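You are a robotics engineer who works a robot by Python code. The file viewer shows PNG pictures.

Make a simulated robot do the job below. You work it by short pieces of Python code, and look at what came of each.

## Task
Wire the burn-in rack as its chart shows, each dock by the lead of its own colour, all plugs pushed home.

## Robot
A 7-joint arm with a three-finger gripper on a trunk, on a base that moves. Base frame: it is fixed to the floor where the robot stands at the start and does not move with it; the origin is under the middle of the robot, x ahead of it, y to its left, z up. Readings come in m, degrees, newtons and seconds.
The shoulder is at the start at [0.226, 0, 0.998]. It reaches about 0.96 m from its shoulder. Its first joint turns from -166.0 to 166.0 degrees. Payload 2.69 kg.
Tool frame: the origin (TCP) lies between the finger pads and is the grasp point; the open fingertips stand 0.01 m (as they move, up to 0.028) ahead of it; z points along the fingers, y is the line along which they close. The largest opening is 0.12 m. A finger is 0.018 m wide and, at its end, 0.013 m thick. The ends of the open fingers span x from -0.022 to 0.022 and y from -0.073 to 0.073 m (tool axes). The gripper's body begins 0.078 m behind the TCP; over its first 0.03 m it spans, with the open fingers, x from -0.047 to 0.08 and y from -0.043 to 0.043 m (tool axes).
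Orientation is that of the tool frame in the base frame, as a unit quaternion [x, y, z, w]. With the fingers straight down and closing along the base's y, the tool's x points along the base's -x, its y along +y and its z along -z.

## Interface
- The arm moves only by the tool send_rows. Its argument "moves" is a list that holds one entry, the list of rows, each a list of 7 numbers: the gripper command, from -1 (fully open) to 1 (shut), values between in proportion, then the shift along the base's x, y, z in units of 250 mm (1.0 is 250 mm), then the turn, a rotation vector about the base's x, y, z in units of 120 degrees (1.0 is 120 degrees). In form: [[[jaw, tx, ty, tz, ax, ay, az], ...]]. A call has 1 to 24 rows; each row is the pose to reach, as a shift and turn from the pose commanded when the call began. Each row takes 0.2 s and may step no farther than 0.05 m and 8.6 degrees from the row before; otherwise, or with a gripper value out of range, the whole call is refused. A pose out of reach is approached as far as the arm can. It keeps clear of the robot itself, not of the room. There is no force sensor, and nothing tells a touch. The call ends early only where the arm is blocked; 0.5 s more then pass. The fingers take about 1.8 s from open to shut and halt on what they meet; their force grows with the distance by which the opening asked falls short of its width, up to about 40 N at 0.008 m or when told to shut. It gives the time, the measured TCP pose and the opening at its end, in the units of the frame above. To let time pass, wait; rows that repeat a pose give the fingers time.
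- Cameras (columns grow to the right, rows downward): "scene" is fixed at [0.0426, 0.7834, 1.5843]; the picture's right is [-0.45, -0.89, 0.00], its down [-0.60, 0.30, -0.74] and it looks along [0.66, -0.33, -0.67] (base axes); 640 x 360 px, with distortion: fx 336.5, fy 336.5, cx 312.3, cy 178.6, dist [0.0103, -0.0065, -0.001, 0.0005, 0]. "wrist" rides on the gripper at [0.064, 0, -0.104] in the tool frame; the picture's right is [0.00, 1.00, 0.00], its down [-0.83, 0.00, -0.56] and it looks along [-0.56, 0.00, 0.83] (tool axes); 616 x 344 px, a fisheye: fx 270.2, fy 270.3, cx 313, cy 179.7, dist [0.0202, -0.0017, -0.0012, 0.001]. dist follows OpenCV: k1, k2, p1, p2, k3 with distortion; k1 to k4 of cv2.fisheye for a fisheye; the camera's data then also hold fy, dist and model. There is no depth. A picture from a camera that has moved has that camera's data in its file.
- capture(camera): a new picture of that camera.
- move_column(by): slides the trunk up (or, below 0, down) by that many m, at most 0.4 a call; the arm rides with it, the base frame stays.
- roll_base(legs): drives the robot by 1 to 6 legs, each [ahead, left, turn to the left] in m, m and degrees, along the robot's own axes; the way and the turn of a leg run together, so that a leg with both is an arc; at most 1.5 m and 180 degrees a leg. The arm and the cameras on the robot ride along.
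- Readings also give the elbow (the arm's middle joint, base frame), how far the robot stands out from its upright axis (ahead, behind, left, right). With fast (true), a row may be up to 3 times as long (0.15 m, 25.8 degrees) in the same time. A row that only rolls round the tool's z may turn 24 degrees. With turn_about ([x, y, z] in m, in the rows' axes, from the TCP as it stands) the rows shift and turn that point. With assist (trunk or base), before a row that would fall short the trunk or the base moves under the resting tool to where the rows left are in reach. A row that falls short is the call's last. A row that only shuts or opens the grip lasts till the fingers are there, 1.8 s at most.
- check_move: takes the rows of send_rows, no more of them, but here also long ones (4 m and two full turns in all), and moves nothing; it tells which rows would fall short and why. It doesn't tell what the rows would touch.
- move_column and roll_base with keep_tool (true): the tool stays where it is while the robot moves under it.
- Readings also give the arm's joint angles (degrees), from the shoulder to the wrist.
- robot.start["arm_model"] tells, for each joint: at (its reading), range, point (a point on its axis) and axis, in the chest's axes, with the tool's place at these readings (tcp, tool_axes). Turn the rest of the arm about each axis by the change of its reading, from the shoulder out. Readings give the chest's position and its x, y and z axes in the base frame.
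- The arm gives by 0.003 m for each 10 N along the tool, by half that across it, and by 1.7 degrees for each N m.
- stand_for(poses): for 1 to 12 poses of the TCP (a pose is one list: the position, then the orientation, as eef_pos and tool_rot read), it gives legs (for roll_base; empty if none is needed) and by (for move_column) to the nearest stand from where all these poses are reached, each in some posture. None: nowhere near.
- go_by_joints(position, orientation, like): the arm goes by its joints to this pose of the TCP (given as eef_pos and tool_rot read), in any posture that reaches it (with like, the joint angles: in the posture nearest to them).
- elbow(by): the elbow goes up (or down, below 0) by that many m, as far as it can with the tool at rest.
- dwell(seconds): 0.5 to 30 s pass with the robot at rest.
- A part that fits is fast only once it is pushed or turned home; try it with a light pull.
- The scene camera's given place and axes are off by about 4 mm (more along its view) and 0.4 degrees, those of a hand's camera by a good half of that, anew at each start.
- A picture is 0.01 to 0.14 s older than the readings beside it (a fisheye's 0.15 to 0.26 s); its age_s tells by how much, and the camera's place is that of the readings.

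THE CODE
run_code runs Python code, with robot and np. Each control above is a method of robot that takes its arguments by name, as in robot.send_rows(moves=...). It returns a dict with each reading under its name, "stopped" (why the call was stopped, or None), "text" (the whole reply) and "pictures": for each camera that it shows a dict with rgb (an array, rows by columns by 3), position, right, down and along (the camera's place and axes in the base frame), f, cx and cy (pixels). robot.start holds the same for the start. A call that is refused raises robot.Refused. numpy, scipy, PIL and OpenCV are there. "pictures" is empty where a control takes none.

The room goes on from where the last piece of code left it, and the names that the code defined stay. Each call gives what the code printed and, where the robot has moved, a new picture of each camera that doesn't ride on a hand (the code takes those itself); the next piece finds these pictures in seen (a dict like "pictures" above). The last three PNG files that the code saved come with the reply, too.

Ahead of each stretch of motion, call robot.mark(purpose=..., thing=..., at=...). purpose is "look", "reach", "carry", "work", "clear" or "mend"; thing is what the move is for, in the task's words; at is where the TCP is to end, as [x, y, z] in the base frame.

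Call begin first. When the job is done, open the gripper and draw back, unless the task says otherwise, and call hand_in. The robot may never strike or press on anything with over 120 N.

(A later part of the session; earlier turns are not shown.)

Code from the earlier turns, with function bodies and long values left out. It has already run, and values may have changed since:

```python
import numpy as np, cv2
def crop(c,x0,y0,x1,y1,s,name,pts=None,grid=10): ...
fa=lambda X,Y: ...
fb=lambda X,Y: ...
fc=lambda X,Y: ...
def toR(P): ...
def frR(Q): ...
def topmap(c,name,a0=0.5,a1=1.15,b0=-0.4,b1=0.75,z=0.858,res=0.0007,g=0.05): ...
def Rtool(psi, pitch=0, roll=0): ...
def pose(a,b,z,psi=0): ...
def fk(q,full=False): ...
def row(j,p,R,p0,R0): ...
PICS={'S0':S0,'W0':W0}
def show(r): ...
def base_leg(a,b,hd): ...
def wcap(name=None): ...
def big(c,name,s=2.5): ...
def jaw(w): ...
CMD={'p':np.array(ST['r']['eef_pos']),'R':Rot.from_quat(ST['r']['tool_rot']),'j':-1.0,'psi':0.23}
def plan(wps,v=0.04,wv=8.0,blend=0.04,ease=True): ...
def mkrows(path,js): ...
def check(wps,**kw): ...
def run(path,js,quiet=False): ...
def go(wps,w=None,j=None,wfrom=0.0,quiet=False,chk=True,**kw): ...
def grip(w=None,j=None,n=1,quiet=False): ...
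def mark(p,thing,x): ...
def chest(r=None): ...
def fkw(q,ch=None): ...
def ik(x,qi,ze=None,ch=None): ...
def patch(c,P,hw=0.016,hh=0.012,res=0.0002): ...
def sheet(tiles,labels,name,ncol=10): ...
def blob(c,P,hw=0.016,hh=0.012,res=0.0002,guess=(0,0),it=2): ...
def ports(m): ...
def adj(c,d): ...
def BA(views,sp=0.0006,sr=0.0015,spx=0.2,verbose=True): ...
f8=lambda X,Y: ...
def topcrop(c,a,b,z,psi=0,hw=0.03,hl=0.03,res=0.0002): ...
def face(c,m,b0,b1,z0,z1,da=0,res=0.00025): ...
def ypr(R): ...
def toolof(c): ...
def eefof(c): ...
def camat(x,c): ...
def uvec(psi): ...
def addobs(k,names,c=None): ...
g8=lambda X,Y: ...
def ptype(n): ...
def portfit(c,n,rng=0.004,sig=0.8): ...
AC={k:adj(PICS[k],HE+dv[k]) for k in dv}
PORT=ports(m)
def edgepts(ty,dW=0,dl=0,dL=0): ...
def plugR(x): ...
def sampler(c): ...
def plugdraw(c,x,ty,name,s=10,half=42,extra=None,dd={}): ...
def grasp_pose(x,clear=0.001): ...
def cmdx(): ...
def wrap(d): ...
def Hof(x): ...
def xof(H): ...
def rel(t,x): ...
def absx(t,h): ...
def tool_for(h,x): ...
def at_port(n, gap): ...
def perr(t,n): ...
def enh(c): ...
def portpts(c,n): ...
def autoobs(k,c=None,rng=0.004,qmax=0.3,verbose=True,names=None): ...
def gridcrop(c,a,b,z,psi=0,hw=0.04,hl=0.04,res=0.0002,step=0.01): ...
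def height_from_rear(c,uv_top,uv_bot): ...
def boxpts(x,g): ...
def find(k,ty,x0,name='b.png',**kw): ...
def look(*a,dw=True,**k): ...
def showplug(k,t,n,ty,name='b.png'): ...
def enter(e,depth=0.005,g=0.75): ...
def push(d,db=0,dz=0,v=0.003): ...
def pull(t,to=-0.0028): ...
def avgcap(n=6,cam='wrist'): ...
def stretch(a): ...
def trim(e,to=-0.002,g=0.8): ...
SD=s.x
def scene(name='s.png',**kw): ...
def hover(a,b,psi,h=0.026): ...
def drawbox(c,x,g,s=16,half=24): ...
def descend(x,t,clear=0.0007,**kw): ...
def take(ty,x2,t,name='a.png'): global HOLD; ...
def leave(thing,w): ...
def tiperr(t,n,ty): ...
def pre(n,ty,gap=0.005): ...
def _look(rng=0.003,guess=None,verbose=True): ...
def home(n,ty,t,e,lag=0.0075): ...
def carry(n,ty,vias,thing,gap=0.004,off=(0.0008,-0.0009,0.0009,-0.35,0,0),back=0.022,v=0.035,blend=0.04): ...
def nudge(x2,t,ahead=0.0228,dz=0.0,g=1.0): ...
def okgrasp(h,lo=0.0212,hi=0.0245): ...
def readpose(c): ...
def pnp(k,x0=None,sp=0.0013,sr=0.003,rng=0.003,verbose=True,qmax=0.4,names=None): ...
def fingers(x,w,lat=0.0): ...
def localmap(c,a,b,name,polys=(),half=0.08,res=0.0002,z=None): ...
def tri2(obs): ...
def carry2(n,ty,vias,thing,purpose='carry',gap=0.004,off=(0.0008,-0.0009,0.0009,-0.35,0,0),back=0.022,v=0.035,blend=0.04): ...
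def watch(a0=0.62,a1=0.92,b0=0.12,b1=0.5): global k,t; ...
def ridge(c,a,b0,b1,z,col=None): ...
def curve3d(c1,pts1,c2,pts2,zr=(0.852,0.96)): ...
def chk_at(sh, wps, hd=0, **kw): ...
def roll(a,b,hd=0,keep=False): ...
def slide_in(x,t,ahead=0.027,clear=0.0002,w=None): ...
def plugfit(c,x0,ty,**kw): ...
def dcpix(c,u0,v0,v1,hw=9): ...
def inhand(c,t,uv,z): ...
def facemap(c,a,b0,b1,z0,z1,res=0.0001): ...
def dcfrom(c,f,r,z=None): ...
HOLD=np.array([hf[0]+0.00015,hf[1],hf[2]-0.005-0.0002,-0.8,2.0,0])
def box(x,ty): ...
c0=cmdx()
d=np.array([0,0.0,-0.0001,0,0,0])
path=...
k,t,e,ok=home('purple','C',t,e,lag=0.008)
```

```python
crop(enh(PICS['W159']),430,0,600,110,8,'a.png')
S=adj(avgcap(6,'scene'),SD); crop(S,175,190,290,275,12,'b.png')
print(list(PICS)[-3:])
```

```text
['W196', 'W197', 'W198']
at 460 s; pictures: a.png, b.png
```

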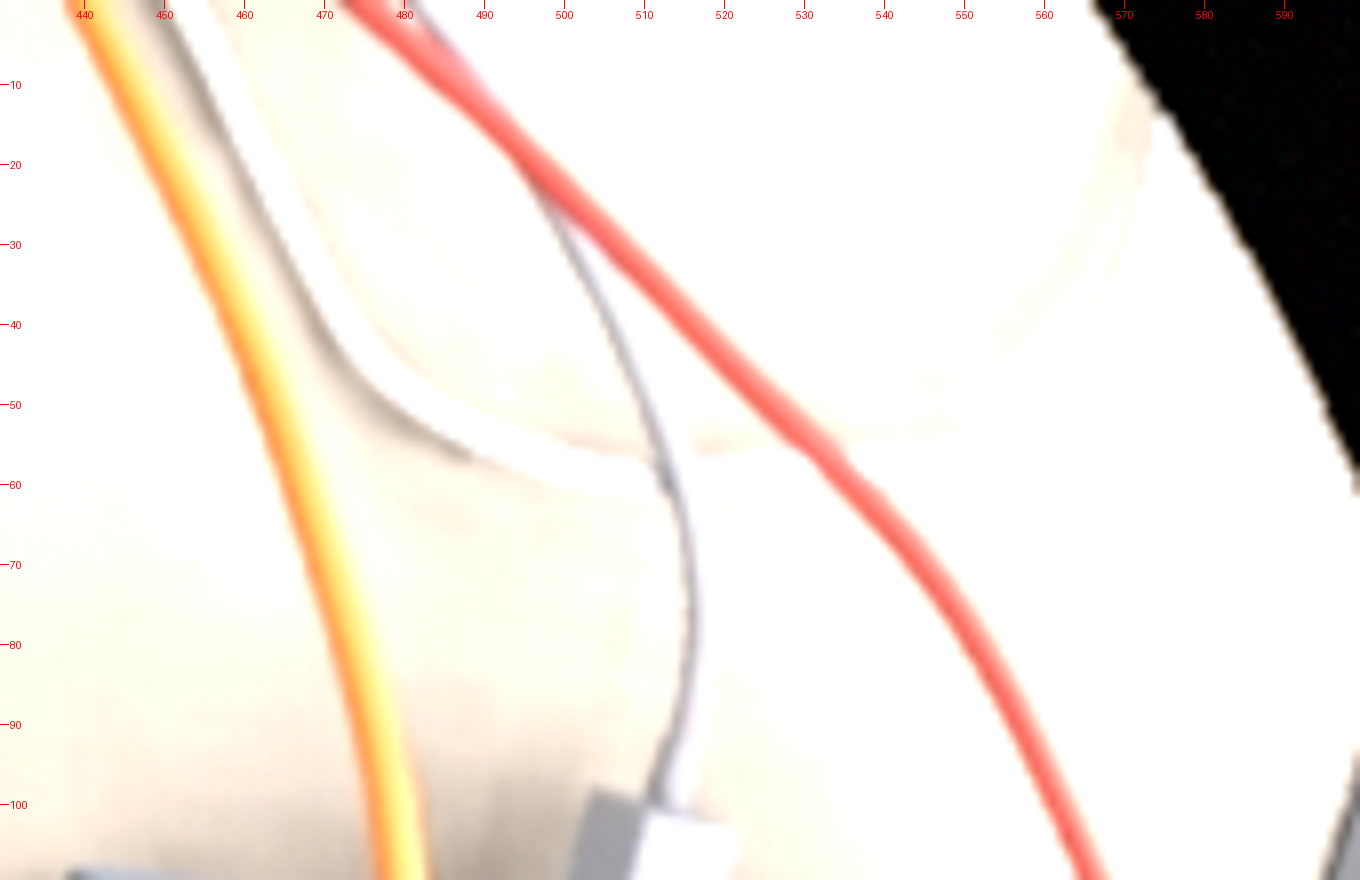

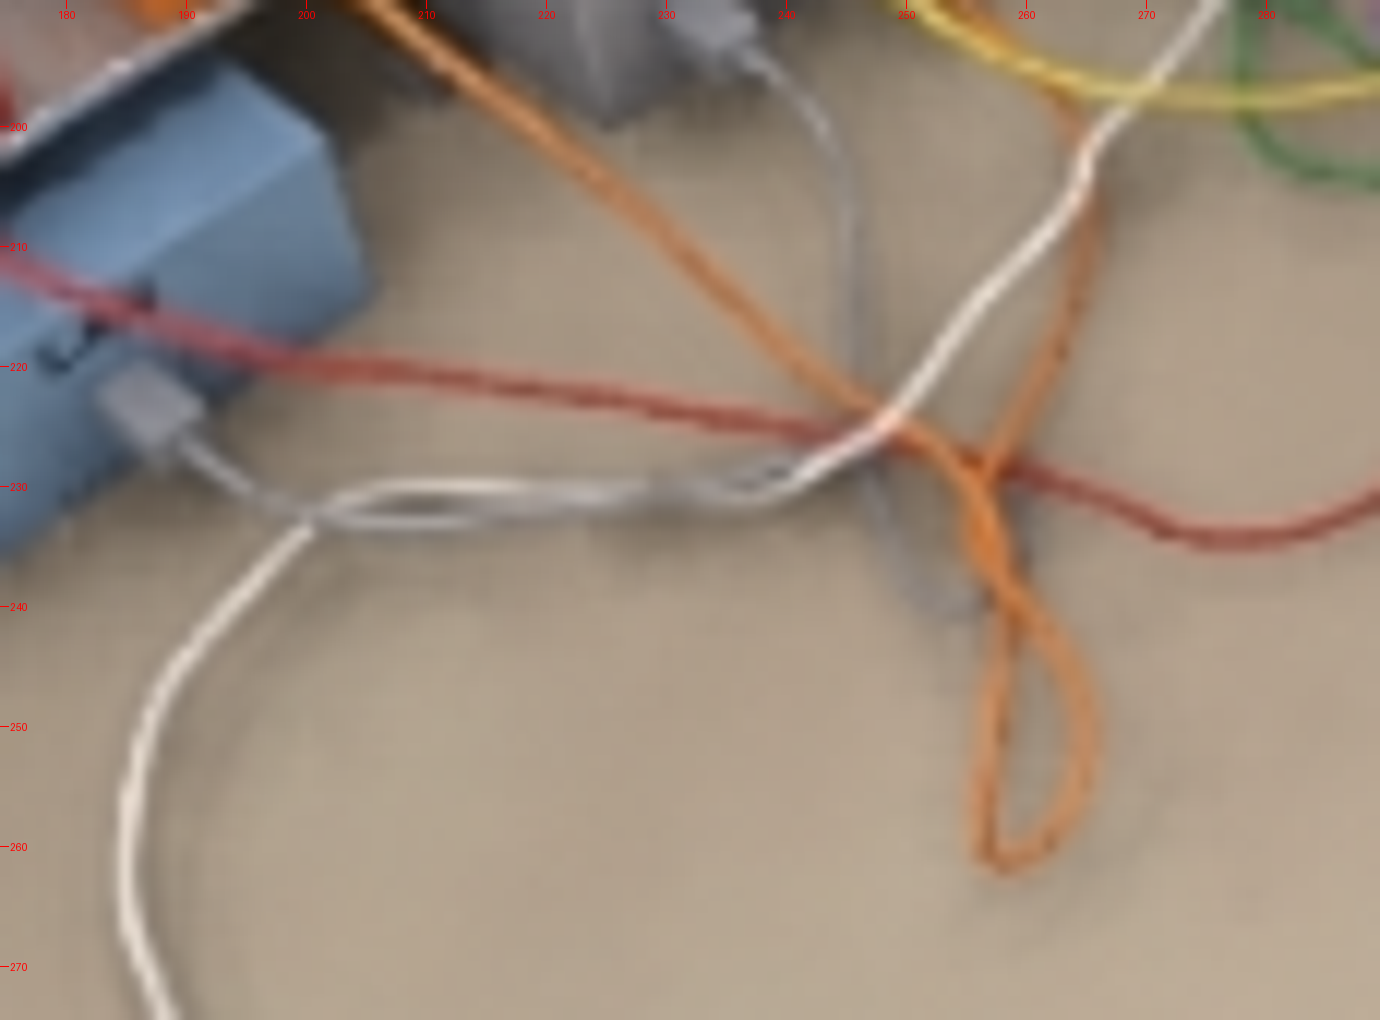

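```python
XF=-0.0226
Hv=hover(0.791,0.556,183,h=0.028); c0=cmdx()
wps=[c0+[-0.008,0,0.045,0,0,0],[0.90,0.15,1.03,55,0,0],[0.83,0.45,0.99,150,0,0],Hv+[0,-0.01,0.025,-4,0,0],Hv]
tx=check(wps+[Hv-[0,0,0.028,0,0,0]],v=0.048,blend=0.04); print(tx[:300])
if 'every row is in reach' in tx:
    c0=leave('purple lead, small plug',0.025)
    mark('reach','white lead, small plug',hover(0.791,0.556,183,h=0))
    go(wps,w=0.022,wfrom=0.3,v=0.048,blend=0.04)
    k,t=look(); big(PICS[k],'a.png'); x=find(k,'C',[0.791,0.556,183],rng=0.005,prng=6)
```

```text
would fall short: row 23, 24 (row 23: joint 2, 7 at its end (1 is at the shoulder); short by 0.008 m and 76.0 degrees; another posture of the arm reaches the last pose; with assist the robot looks for a place from which the rows are in reach)
at 460 s; pictures: scene
```

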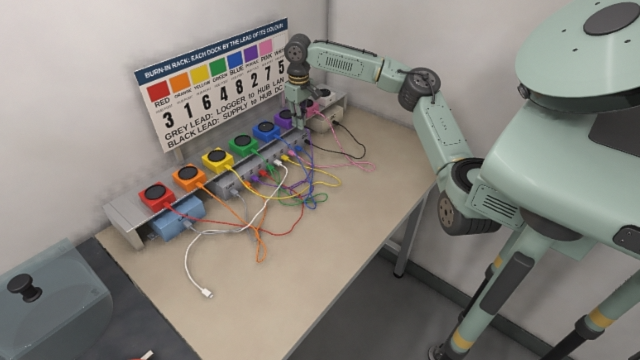

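```python
Hv=hover(0.791,0.556,180,h=0.028); c0=cmdx()
wps=[c0+[-0.008,0,0.045,0,0,0],[0.90,0.15,1.03,55,0,0],[0.83,0.45,0.99,150,0,0],Hv+[0,-0.01,0.025,-4,0,0],Hv]
tx=check(wps+[Hv-[0,0,0.028,0,0,0]],v=0.048,blend=0.04); print(tx[:300])
if 'every row is in reach' in tx:
    c0=leave('purple lead, small plug',0.025)
    mark('reach','white lead, small plug',hover(0.791,0.556,183,h=0))
    go(wps,w=0.022,wfrom=0.3,v=0.048,blend=0.04)
    k,t=look(); big(PICS[k],'a.png'); x=find(k,'C',[0.791,0.556,183],rng=0.005,prng=6)
```

```text
every row is in reach
t 466.3 tcp [0.8128 0.551  0.9057] ypr [-179.91    0.11    0.02] w 0.0218 q [-18.7, 100.5, -83.1, 64.5, 96.5, -100.7, -96.0] elb [0.741 0.206 1.07 ] stop None
W199 [] rms -1.00 tool [   0.8122    0.5524    0.9048 -179.8075   -0.0767    0.021 ] cmd-true [ 1.4  3.1  1.5 -0.2  0.1 -0. ] eef-true [ 1.1 -1.7  1.3] cam-true [ 0.1 -0.6  0.4]
plug [  0.7935   0.5558   0.8555 185.9877   0.       0.    ] in hand mm [ 18.74  -3.43 -49.27] [ 5.8   0.07 -0.03]
at 467 s; pictures: scene, a.png, b.png
```

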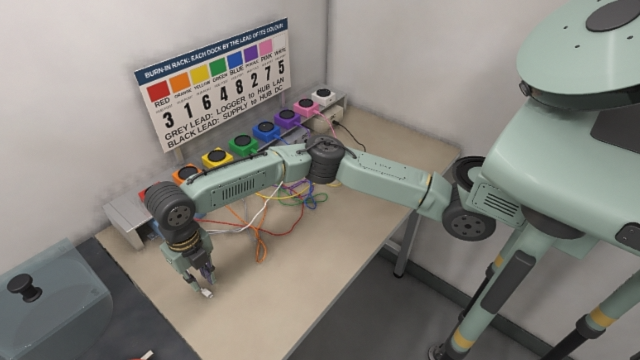

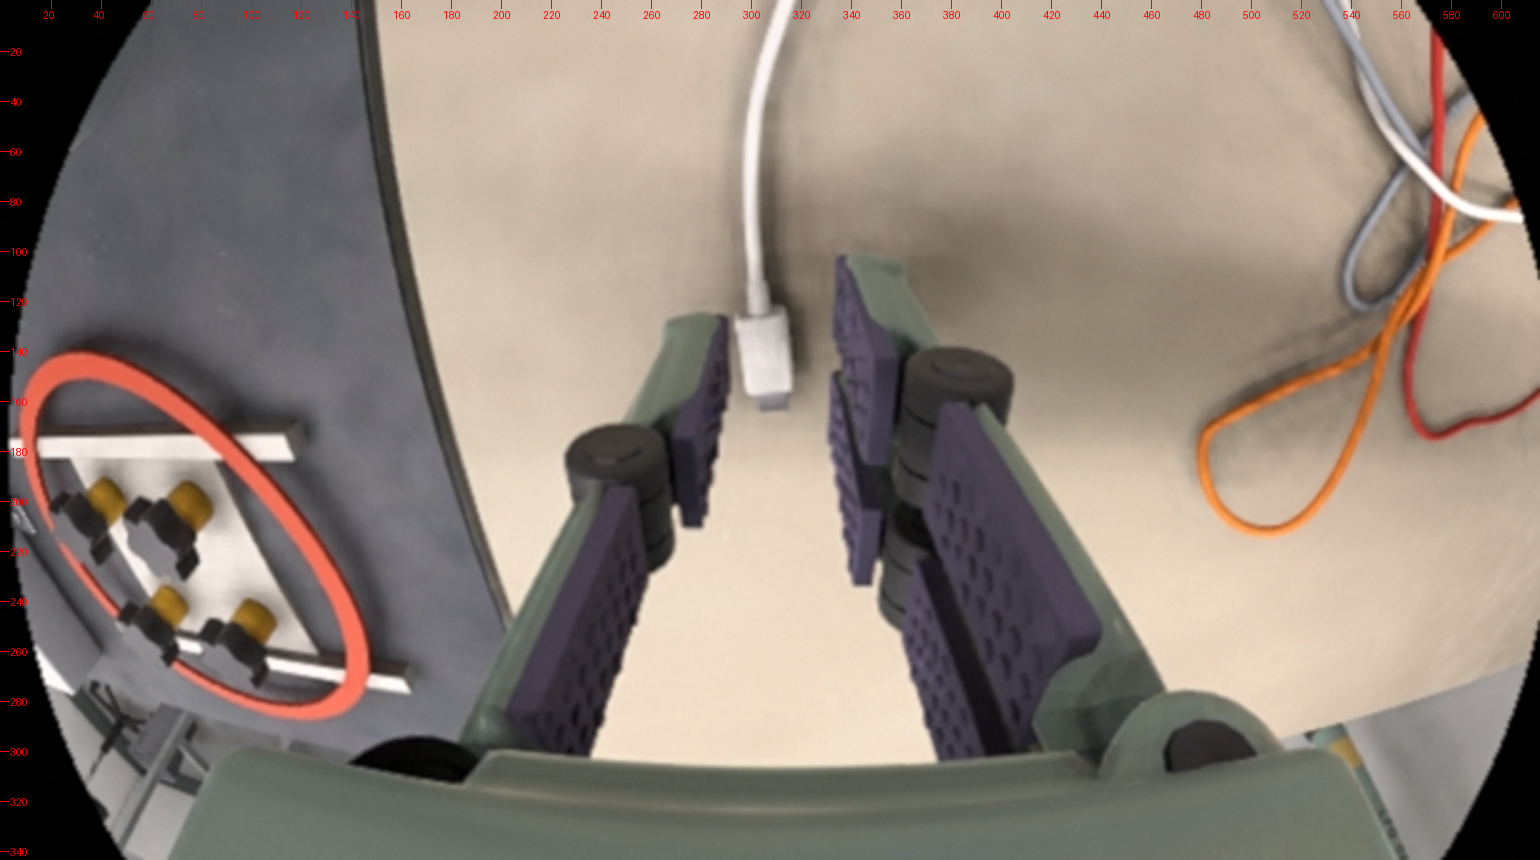

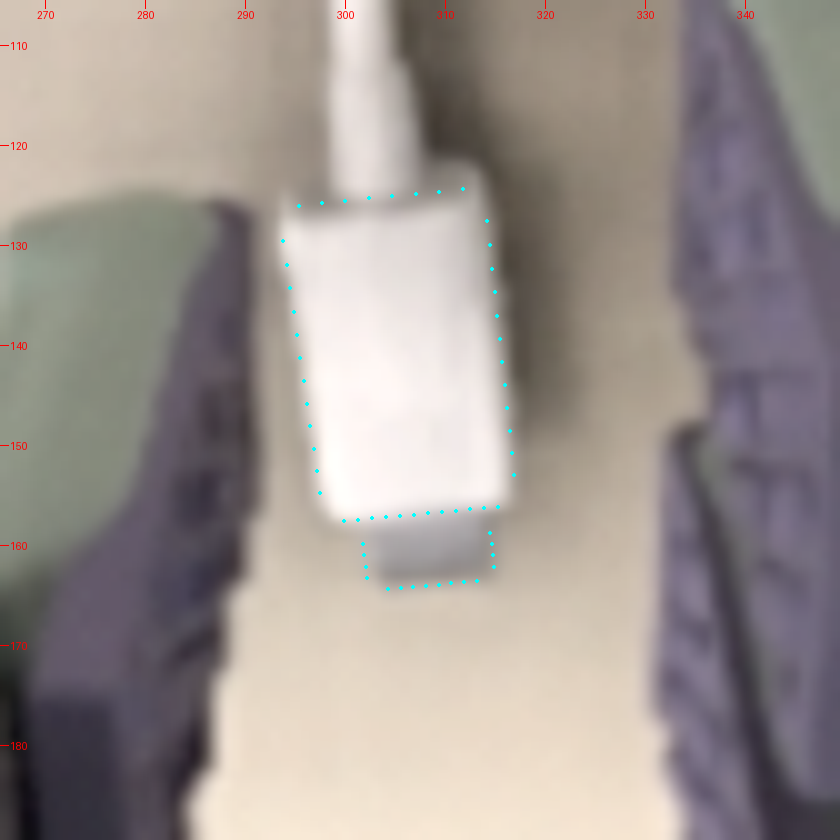

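```python
c0=cmdx(); print(c0); tt=t.copy(); tt[:2]=c0[:2]-np.array([0.0007,-0.0008])
e1,e2=uvec(x[3]); xs=x.copy(); xs[:2]-=0.0005*e1[:2]
descend(xs,tt,clear=0.0002)
k,t=look(); x2=find(k,'C',[x[0],x[1],x[3]],rng=0.002,prng=2); h=rel(t,x2); print(okgrasp(h))
if okgrasp(h) and h[2]>-0.0235: k,t=take('C',x2,t); print(HOLD)
```

```text
[  0.8136      0.5555      0.9062942 180.         -0.          0.       ]
t 467.9 tcp [0.8185 0.5558 0.8776] ypr [-174.27    0.25   -0.05] w 0.0218 q [-18.8, 98.8, -84.9, 64.3, 95.6, -98.3, -102.3] elb [0.744 0.209 1.06 ] stop None
W200 [] rms -1.00 tool [   0.8176    0.5572    0.8765 -173.9026   -0.1215    0.1497] cmd-true [-0.3 -0.3  3.4 -0.3  0.1 -0.1] eef-true [ 0.9 -1.5  1.1] cam-true [ 0.3 -0.8  0.6]
plug [  0.7942   0.5568   0.8555 186.576    0.       0.    ] in hand mm [ 23.37  -2.1  -20.94] [ 0.48  0.12 -0.15]
True
t 469.4 tcp [0.8185 0.5557 0.8776] ypr [-174.27    0.33    0.09] w 0.0128 q [-18.8, 98.8, -84.9, 64.3, 95.6, -98.3, -102.3] elb [0.744 0.209 1.06 ] stop None
W201 [] rms -1.00 tool [   0.8175    0.5572    0.8765 -173.9026   -0.1215    0.1511] cmd-true [-0.3 -0.3  3.4 -0.3  0.1 -0.2] eef-true [ 0.9 -1.5  1.1] cam-true [ 0.3 -0.8  0.6]
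plug [   0.794     0.5561    0.8555 -175.3747    0.        0.    ] in hand mm [ 23.6   -1.4  -20.94] [-1.47  0.13 -0.15]
size-based dz mm -2.36
[ 0.02359964 -0.00139618 -0.02094371 -1.47179702  0.12530784  0.        ]
at 469 s; pictures: scene, b.png, a.png
```

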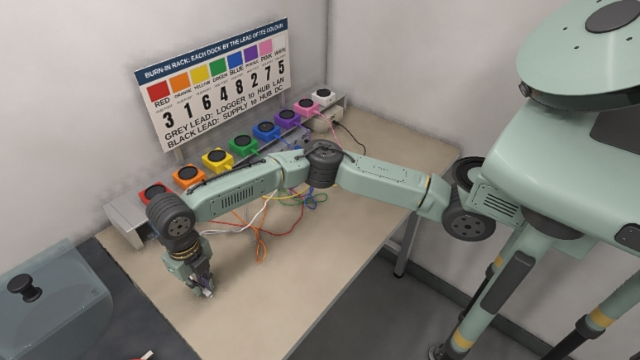

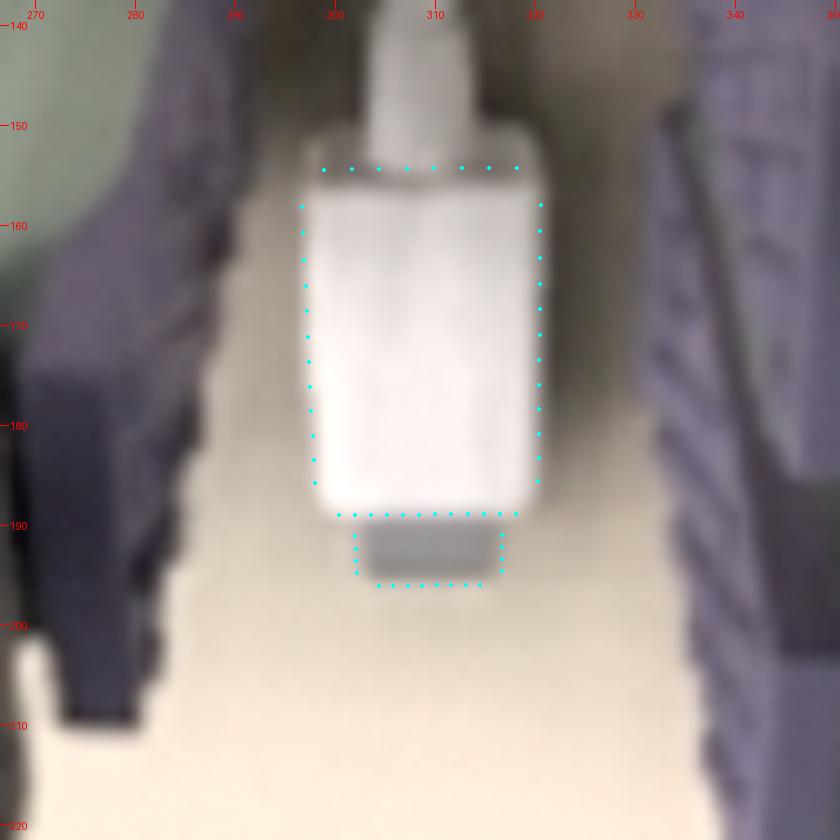

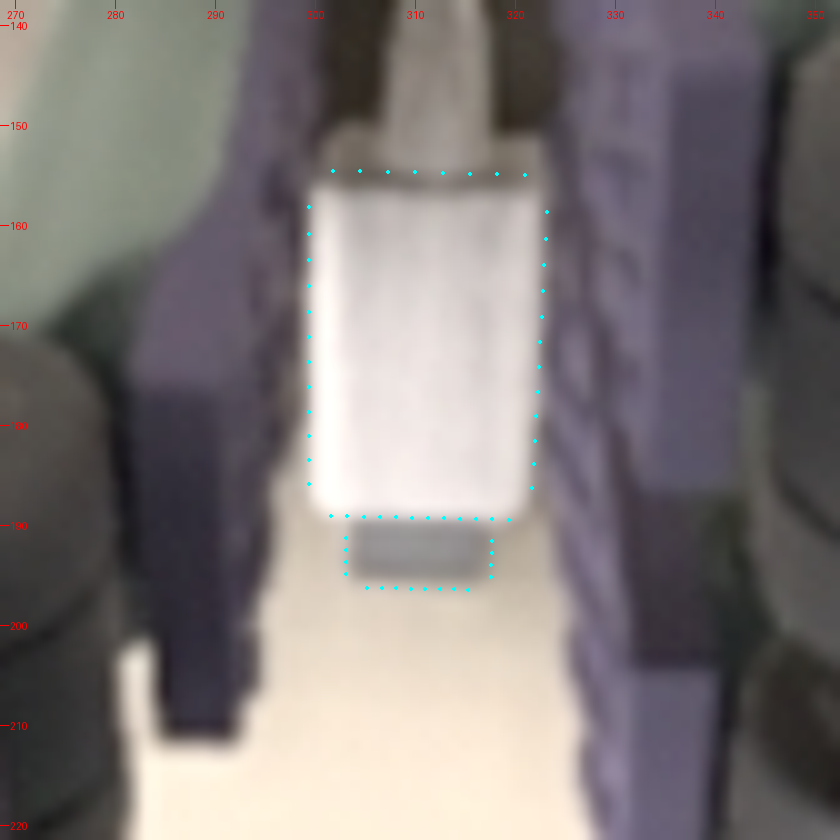

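```python
grip(w=0.017,quiet=True)
e1,e2=uvec(t[3])
go([cmdx()+np.r_[0.0022*e1[:2],-0.0005,0,0,0]],v=0.003,ease=False,chk=False)
k,t=look(); x2=find(k,'C',[0.794,0.5563,185.5],rng=0.001,prng=2); h=rel(t,x2)
if 0.0200<h[0]<0.0232 and h[2]>-0.0235: k,t=take('C',x2,t); print(HOLD)
```

```text
t 470.6 tcp [0.8152 0.556  0.879 ] ypr [-174.27    0.33    0.09] w 0.0173 q [-18.7, 98.7, -84.8, 65.0, 95.6, -98.3, -101.9] elb [0.744 0.206 1.057] stop None
W202 [] rms -1.00 tool [   0.8145    0.5571    0.8772 -173.9242   -0.161     0.1206] cmd-true [ 0.6 -0.4  2.2 -0.3  0.2 -0.1] eef-true [ 0.6 -1.1  1.7] cam-true [ 0.6 -1.2 -0. ]
plug [  0.7926   0.5568   0.8555 182.4025   0.       0.    ] in hand mm [ 21.83  -2.06 -21.59] [-3.67  0.17 -0.11]
t 472.0 tcp [0.8145 0.5554 0.8767] ypr [-174.27    0.33    0.09] w 0.0129 q [-18.6, 98.7, -84.8, 65.2, 95.6, -98.3, -101.7] elb [0.744 0.204 1.057] stop None
W203 [] rms -1.00 tool [   0.8138    0.5561    0.8761 -173.9073   -0.1426    0.1764] cmd-true [ 1.2  0.6  3.3 -0.3  0.1 -0.2] eef-true [ 0.7 -0.7  0.6] cam-true [ 0.5 -1.6  1. ]
plug [   0.7932    0.5552    0.8555 -175.787     0.        0.    ] in hand mm [ 20.65  -1.39 -20.47] [-1.88  0.15 -0.17]
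size-based dz mm -0.92
[ 0.02064826 -0.00138647 -0.02046828 -1.87921898  0.14831332  0.        ]
at 472 s; pictures: scene, b.png, a.png
```

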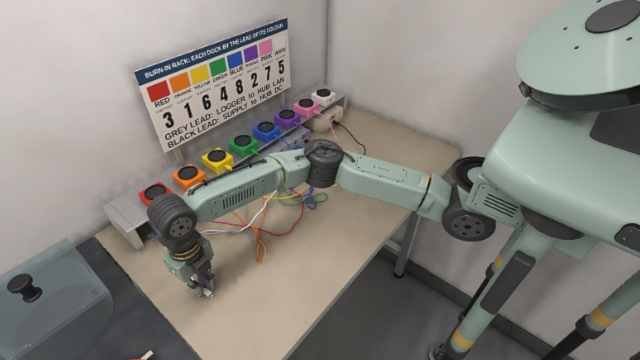

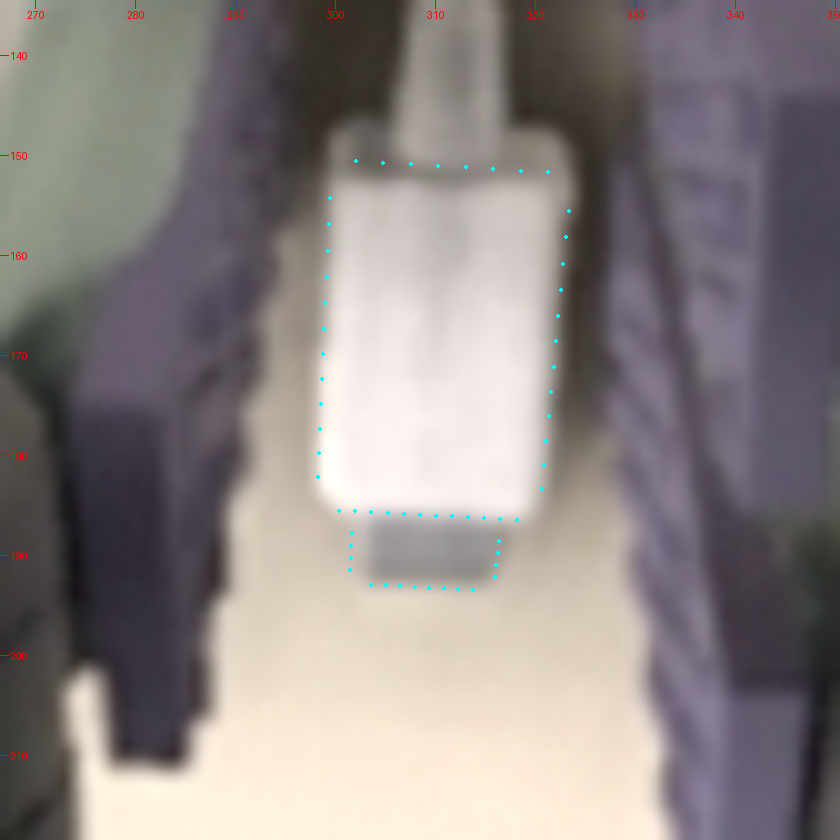

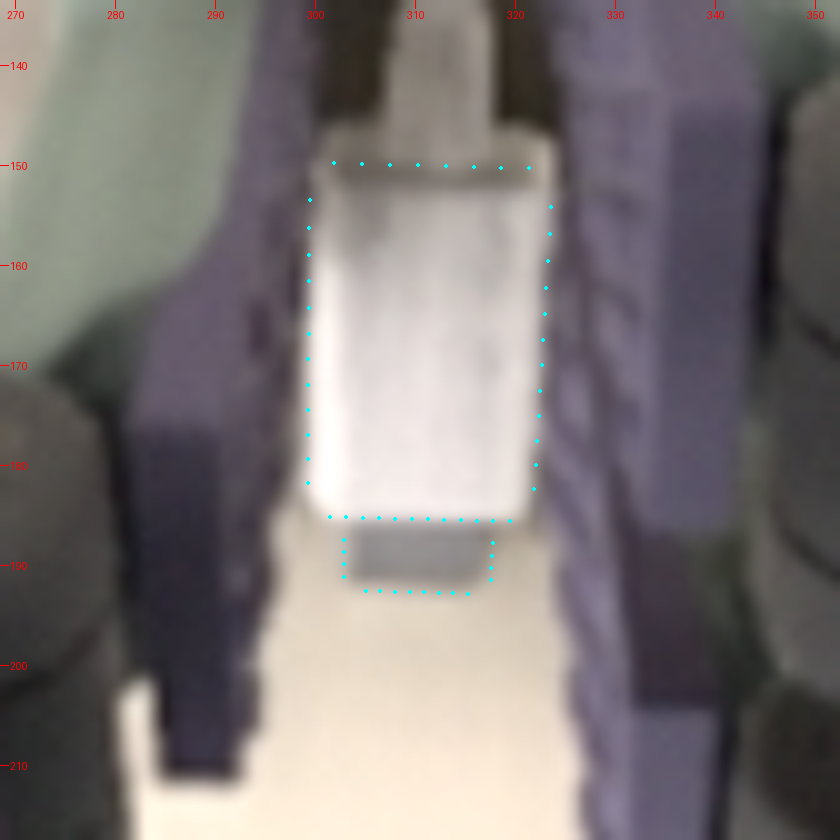

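```python
HOLD=np.array([0.0216,-0.0014,-0.0218,-1.6,0.1,0])
c0=cmdx(); print(c0)
Tp=pre('white','C',0.004); mark('carry','white lead, small plug to the white dock',Tp+[0.004+0.0064,0,0,0,0,0])
wps=[c0+[-0.01,-0.008,0.06,-8,0,0],[0.79,0.43,1.06,95,0,0],[0.84,0.22,1.07,18,0,0],[0.895,-0.06,1.03,4,0,0]]
print(check(wps[:2],v=0.035,blend=0.04)[:300])
# test the second half from a nearby stand-in for the turn limit of the test
print(chk_at.__doc__)
import dis; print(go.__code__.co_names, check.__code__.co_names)
```

```text
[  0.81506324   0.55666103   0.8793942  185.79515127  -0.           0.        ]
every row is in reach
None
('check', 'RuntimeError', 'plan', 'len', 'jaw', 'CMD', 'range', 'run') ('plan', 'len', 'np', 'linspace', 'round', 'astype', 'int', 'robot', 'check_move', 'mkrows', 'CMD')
at 472 s; pictures: scene
```

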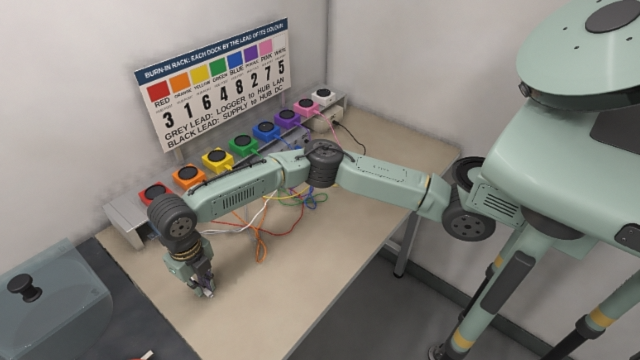

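```python
wps=[c0+[-0.01,-0.008,0.06,-8,0,0],[0.79,0.43,1.06,95,0,0],[0.84,0.22,1.07,22,0,0],[0.89,-0.04,1.035,8,0,0]]
go(wps,v=0.033,blend=0.04)
k,t=look(); big(PICS[k],'c.png'); plugdraw(enh(AC[k]),absx(t,HOLD),'C','b.png')
S=adj(avgcap(4,'scene'),SD); crop(S,175,110,385,275,7,'a.png')
```

```text
t 478.9 tcp [ 0.8896 -0.0404  1.0348] ypr [ 8.2  -0.08 -0.14] w 0.0129 q [61.9, 112.1, -70.0, 91.2, 113.6, -107.9, 28.2] elb [ 0.596 -0.215  1.145] stop None
W204 ['white'] rms 0.00 tool [ 0.8884 -0.0389  1.0331  8.5903  0.2563 -0.0516] cmd-true [ 1.6 -1.1  1.9 -0.6 -0.3  0.1] eef-true [ 0.7 -1.5  1.6] cam-true [ 0.1 -1.8  0.3]
at 479 s; pictures: scene, c.png, b.png, a.png
```

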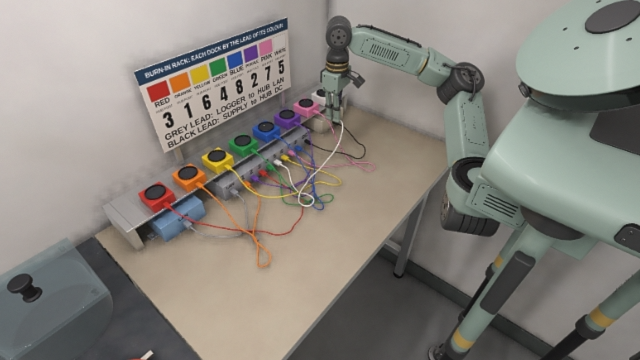

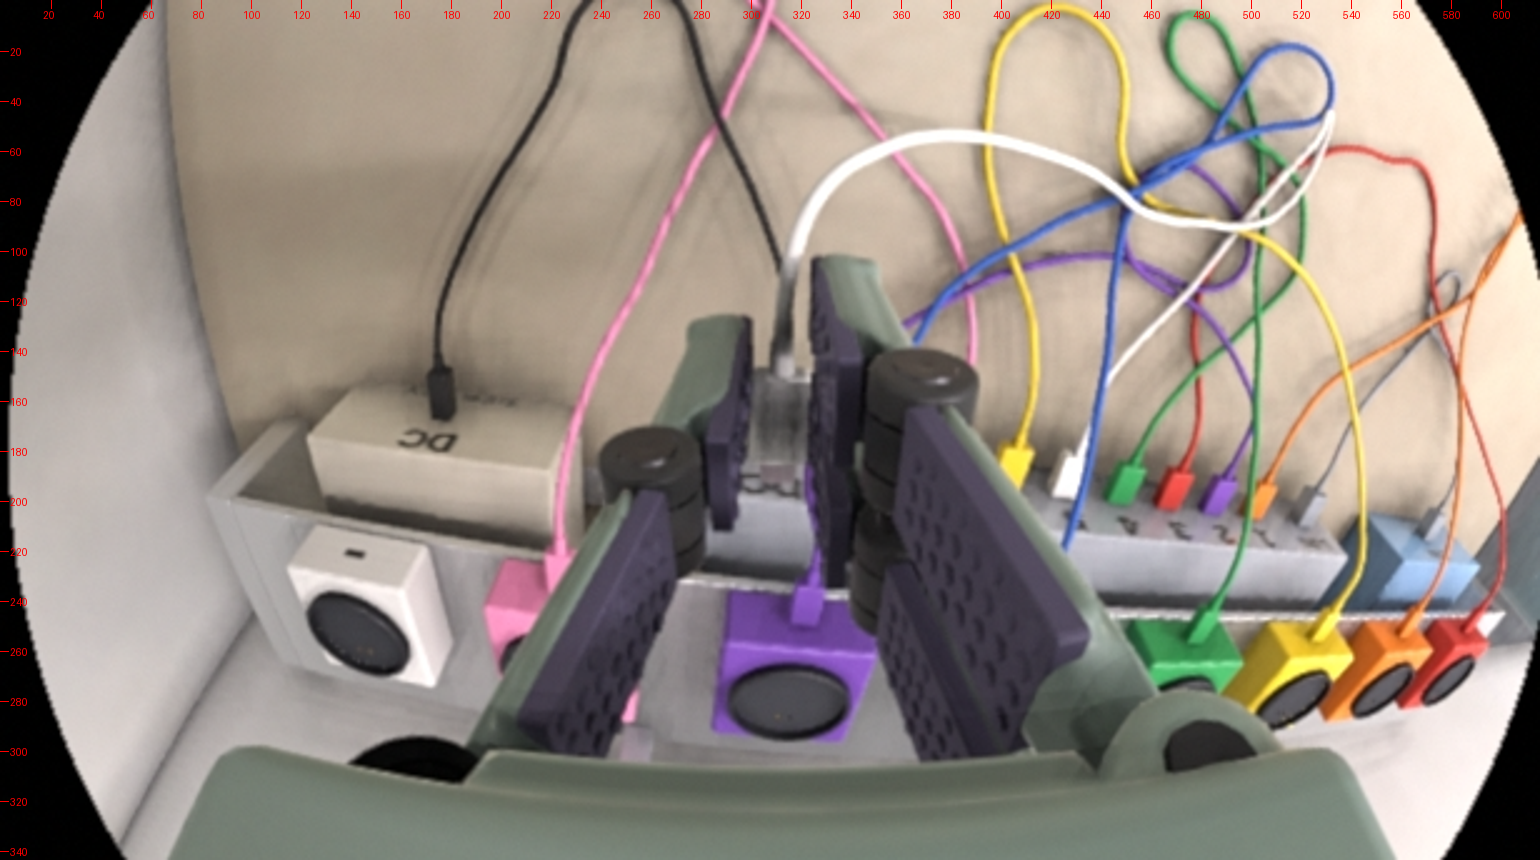

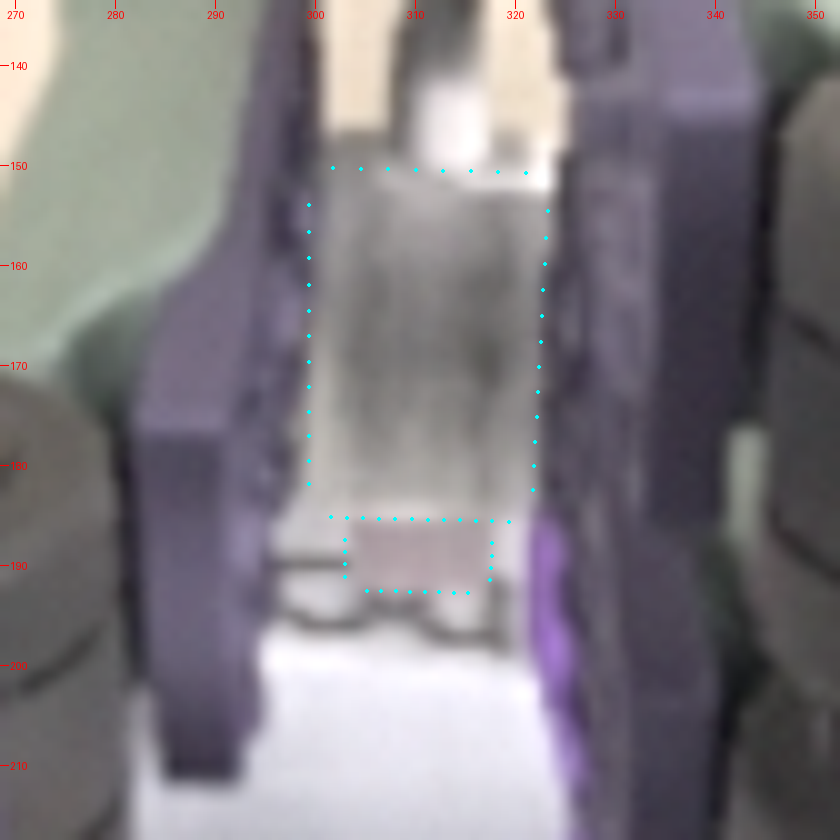

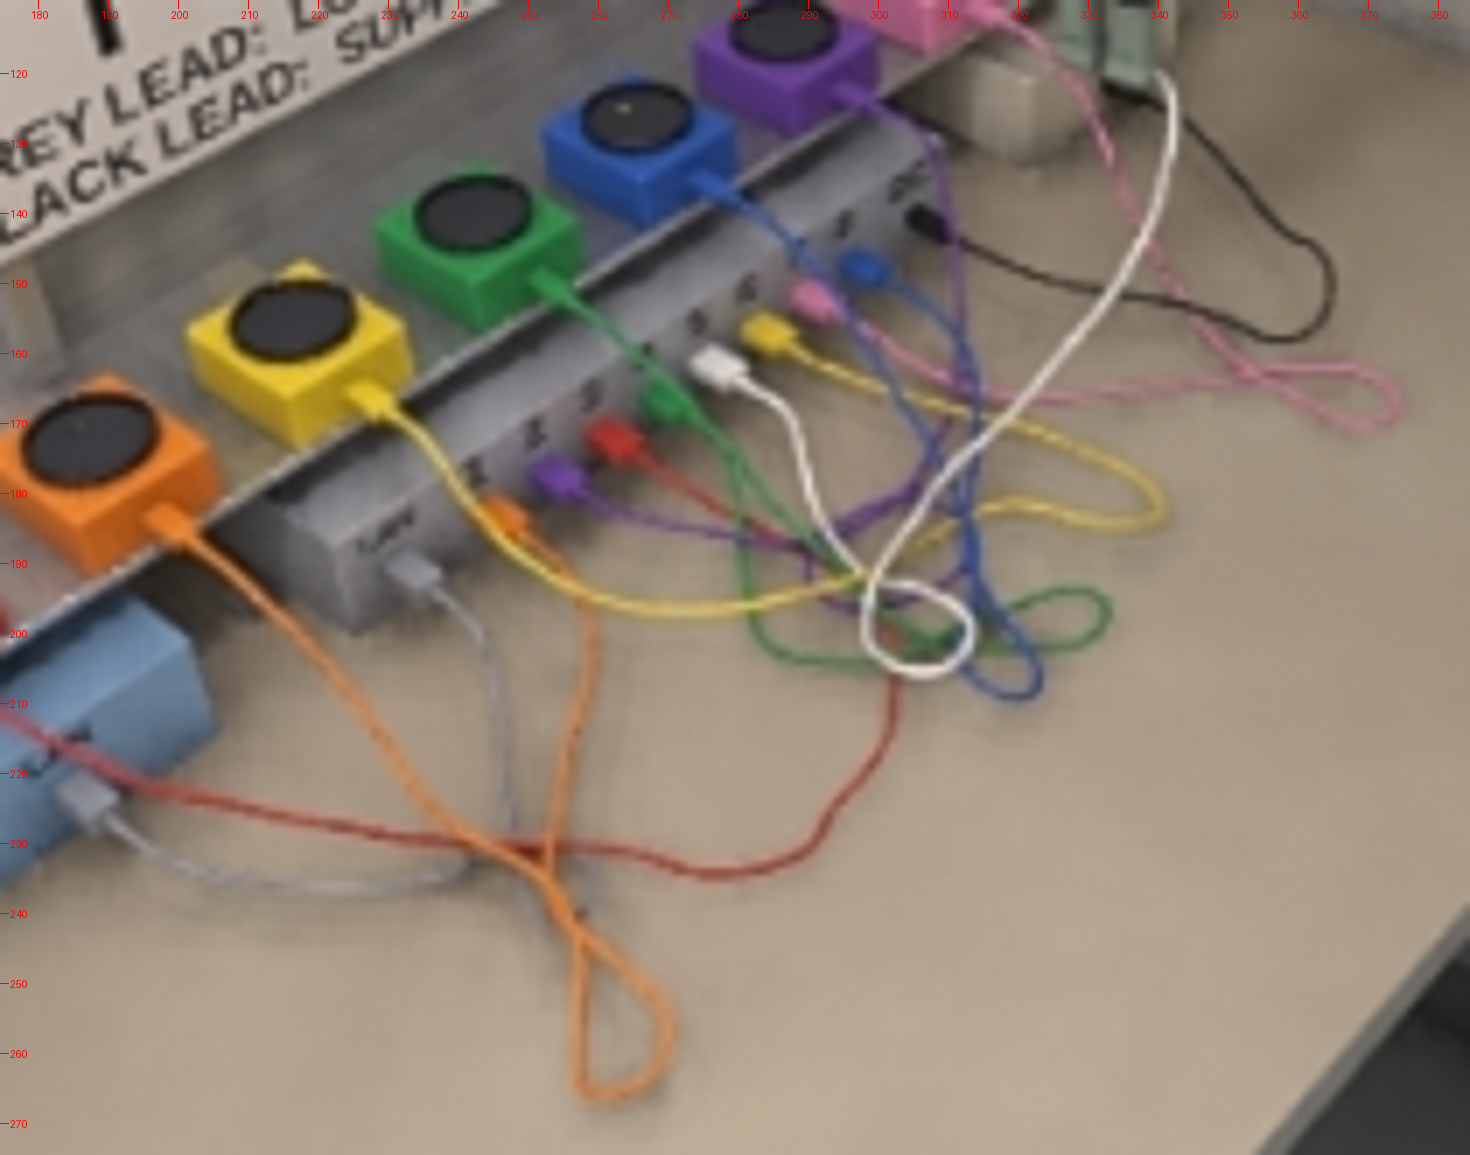

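```python
k,t,e=carry('white','C',[[0.925,-0.165,1.005,3,0,0]],'white lead, small plug to the white dock',v=0.02,blend=0.03)
S=adj(avgcap(4,'scene'),SD); crop(S,175,85,385,250,7,'a.png')
```

```text
t 482.6 tcp [ 1.002  -0.2097  0.9691] ypr [1.37 0.06 0.25] w 0.0129 q [51.1, 106.0, -81.8, 51.3, 97.9, -106.3, 0.7] elb [ 0.655 -0.186  1.104] stop None
W205 ['white'] rms 0.00 tool [ 1.002  -0.2088  0.9691  1.704   0.213   0.2934] cmd-true [-0.9 -0.5  2.8 -0.5 -0.3 -0.3] eef-true [-0.2 -1.2  0. ] cam-true [-0.1 -0.7  0.5]
tip vs white a -2.14  b -0.24  z -1.72 mm  ypr [0.1 0.3 0.3]
at 483 s; pictures: scene, b.png, c.png, a.png
```

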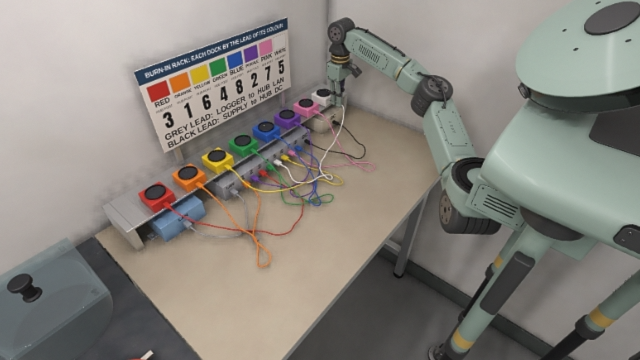

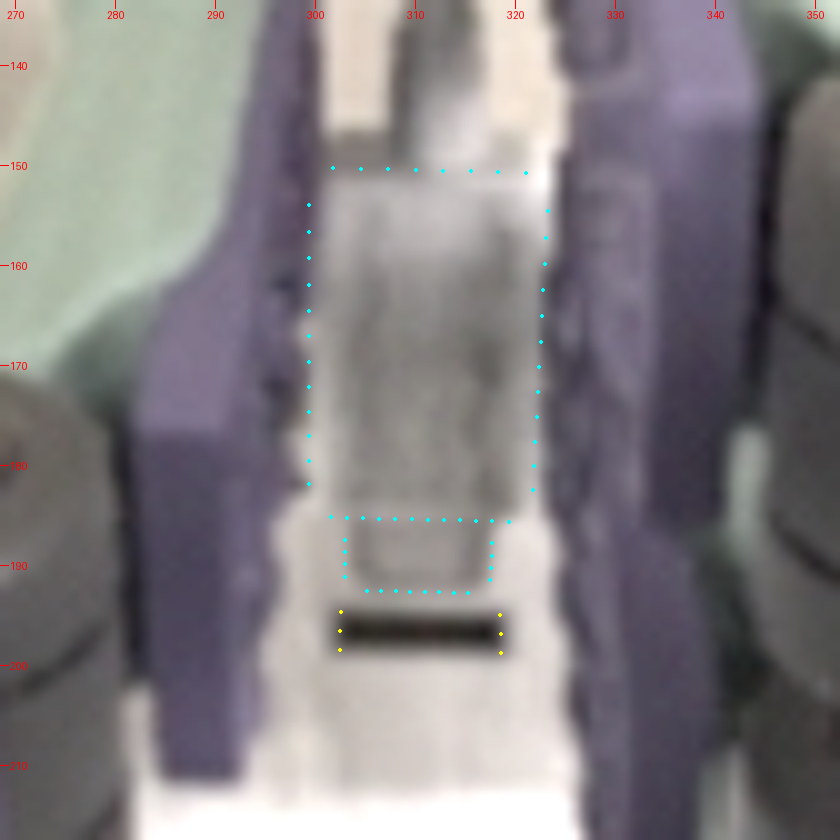

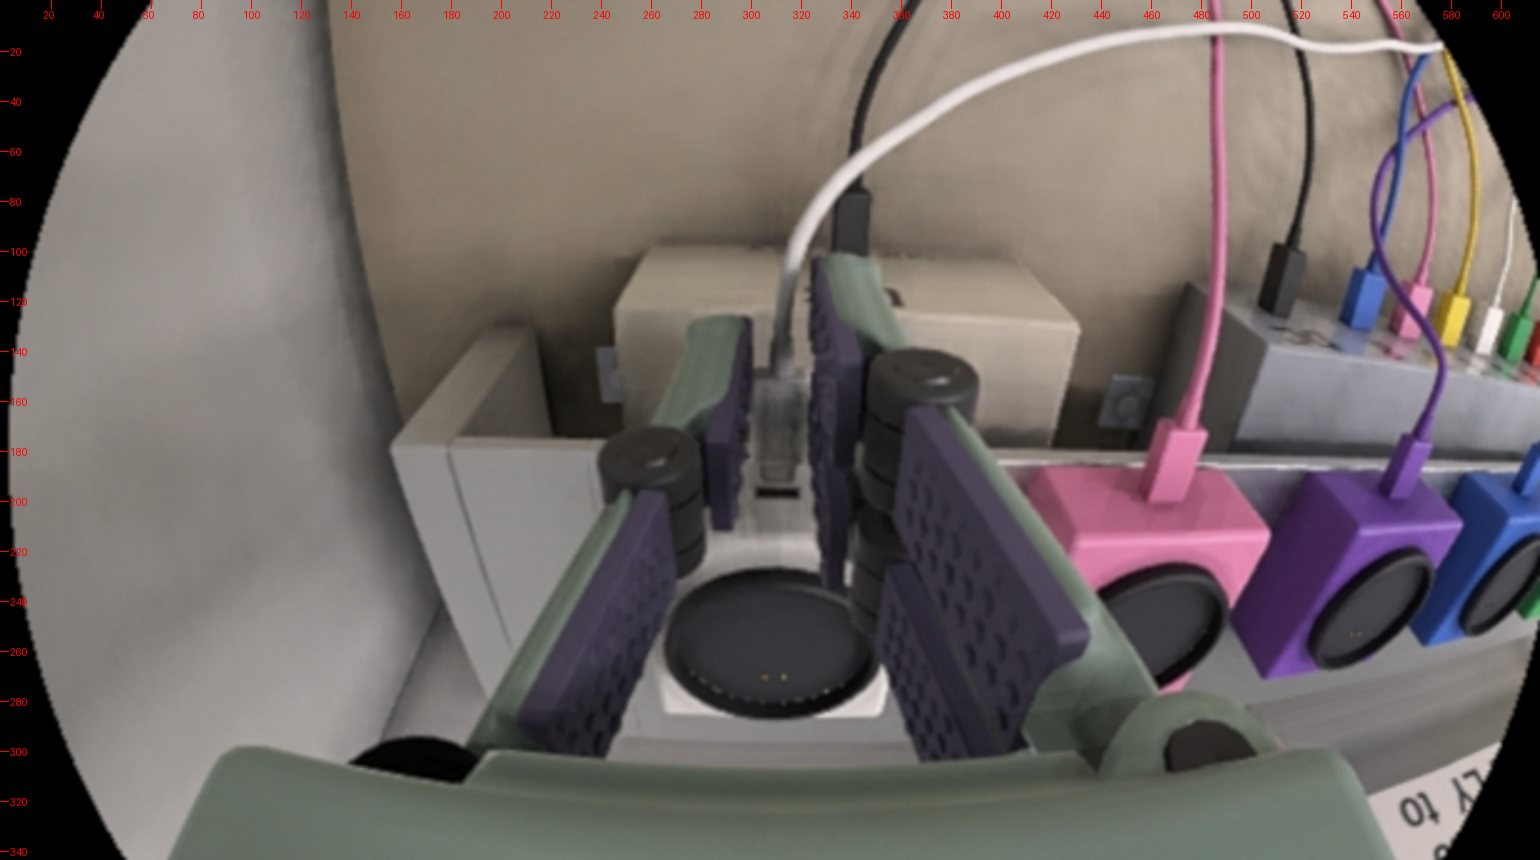

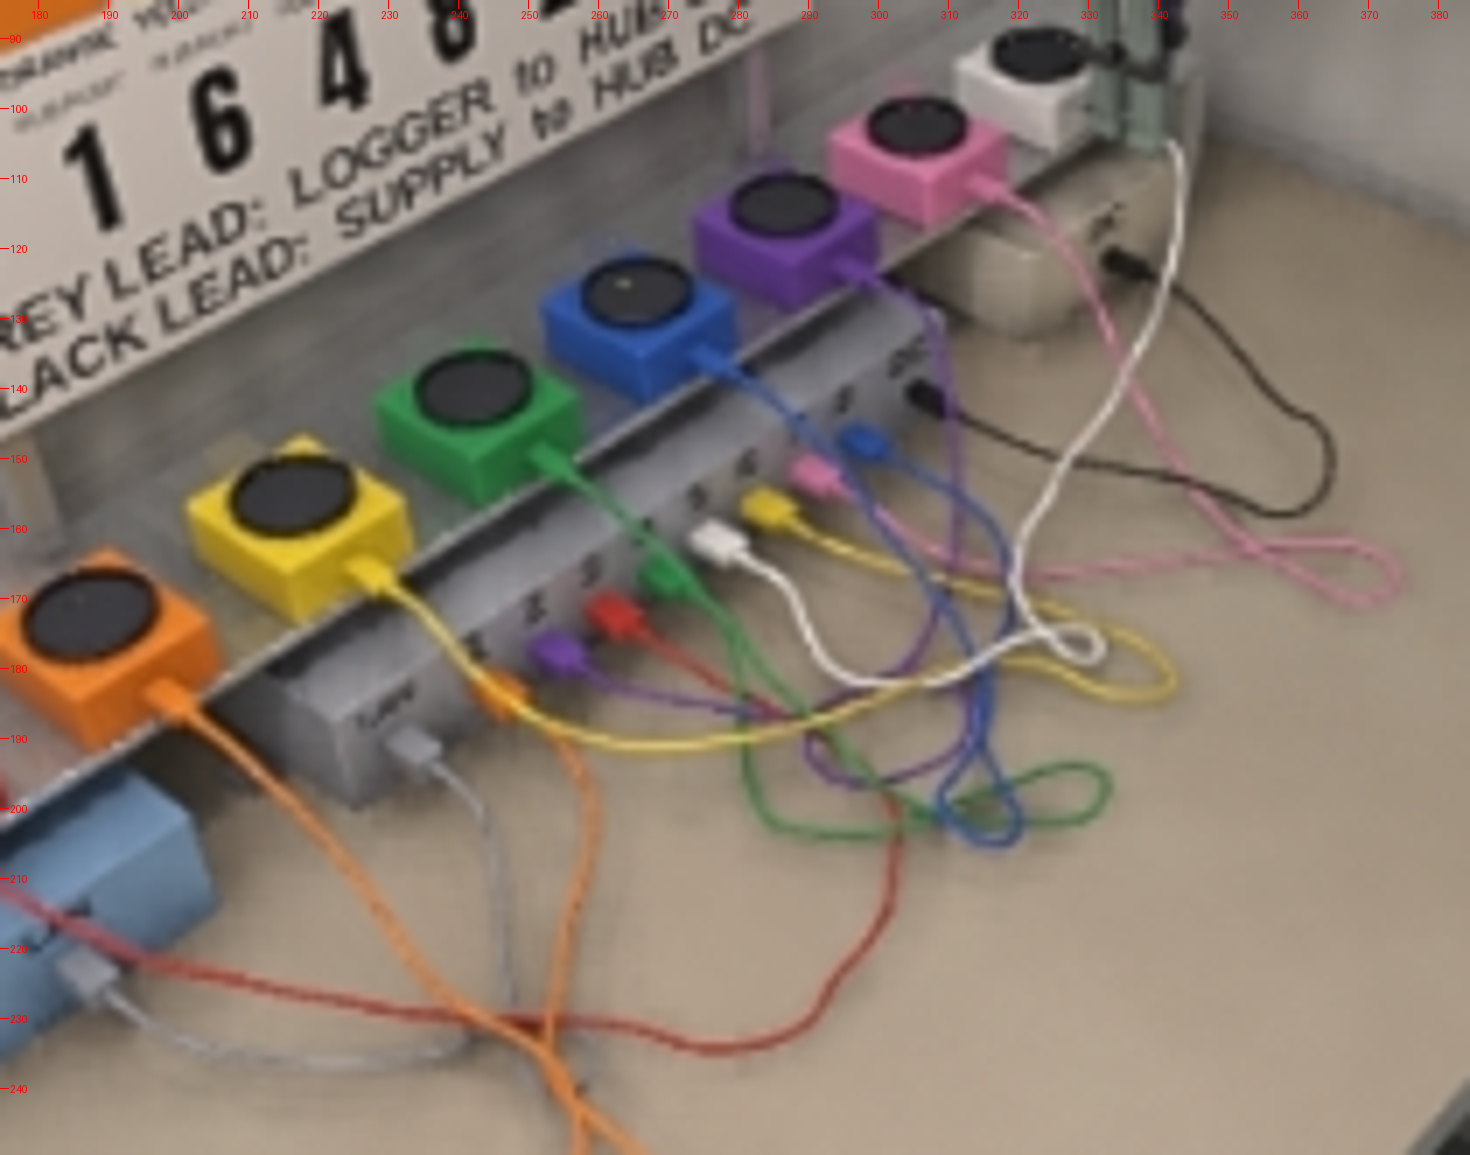

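```python
c0=cmdx(); path=np.array([c0+[0.001,0,0.0004,0,0,0],c0+[0.002,0,0.0005,0,0,0],c0+[0.0026,0,0.0005,0,0,0]])
run(path,[CMD['j']]*len(path))
k,t=look(); e=tiperr(t,'white','C'); showplug(k,t,'white','C')
for n in ['pink','purple']:
    xx,_=plugfit(AC[k],np.r_[PORT[n]+[-0.0008,0,0],0,0,0],'C',wts=(1,1,1,0,0.3),rng=0.001,prng=0); print(n,((xx[:3]-PORT[n])*1e3).round(2),xx[3].round(1))
```

```text
t 483.8 tcp [ 1.0031 -0.2092  0.9709] ypr [1.37 0.09 0.14] w 0.0129 q [50.7, 106.0, -81.9, 50.7, 97.7, -106.3, 0.5] elb [ 0.658 -0.186  1.1  ] stop None
W206 [] rms -1.00 tool [ 1.0028 -0.2087  0.97    1.6976  0.11    0.2593] cmd-true [ 0.8 -0.6  2.3 -0.4 -0.2 -0.3] eef-true [ 0.4 -0.5  0.9] cam-true [ 0.8 -1.8  0.8]
tip vs white a -1.37  b -0.18  z -0.81 mm  ypr [0.1  0.2  0.26]
pink [-1.8  -0.07  0.  ] 2.7
purple [-1.95  0.05  0.  ] 4.3
at 484 s; pictures: scene, b.png
```

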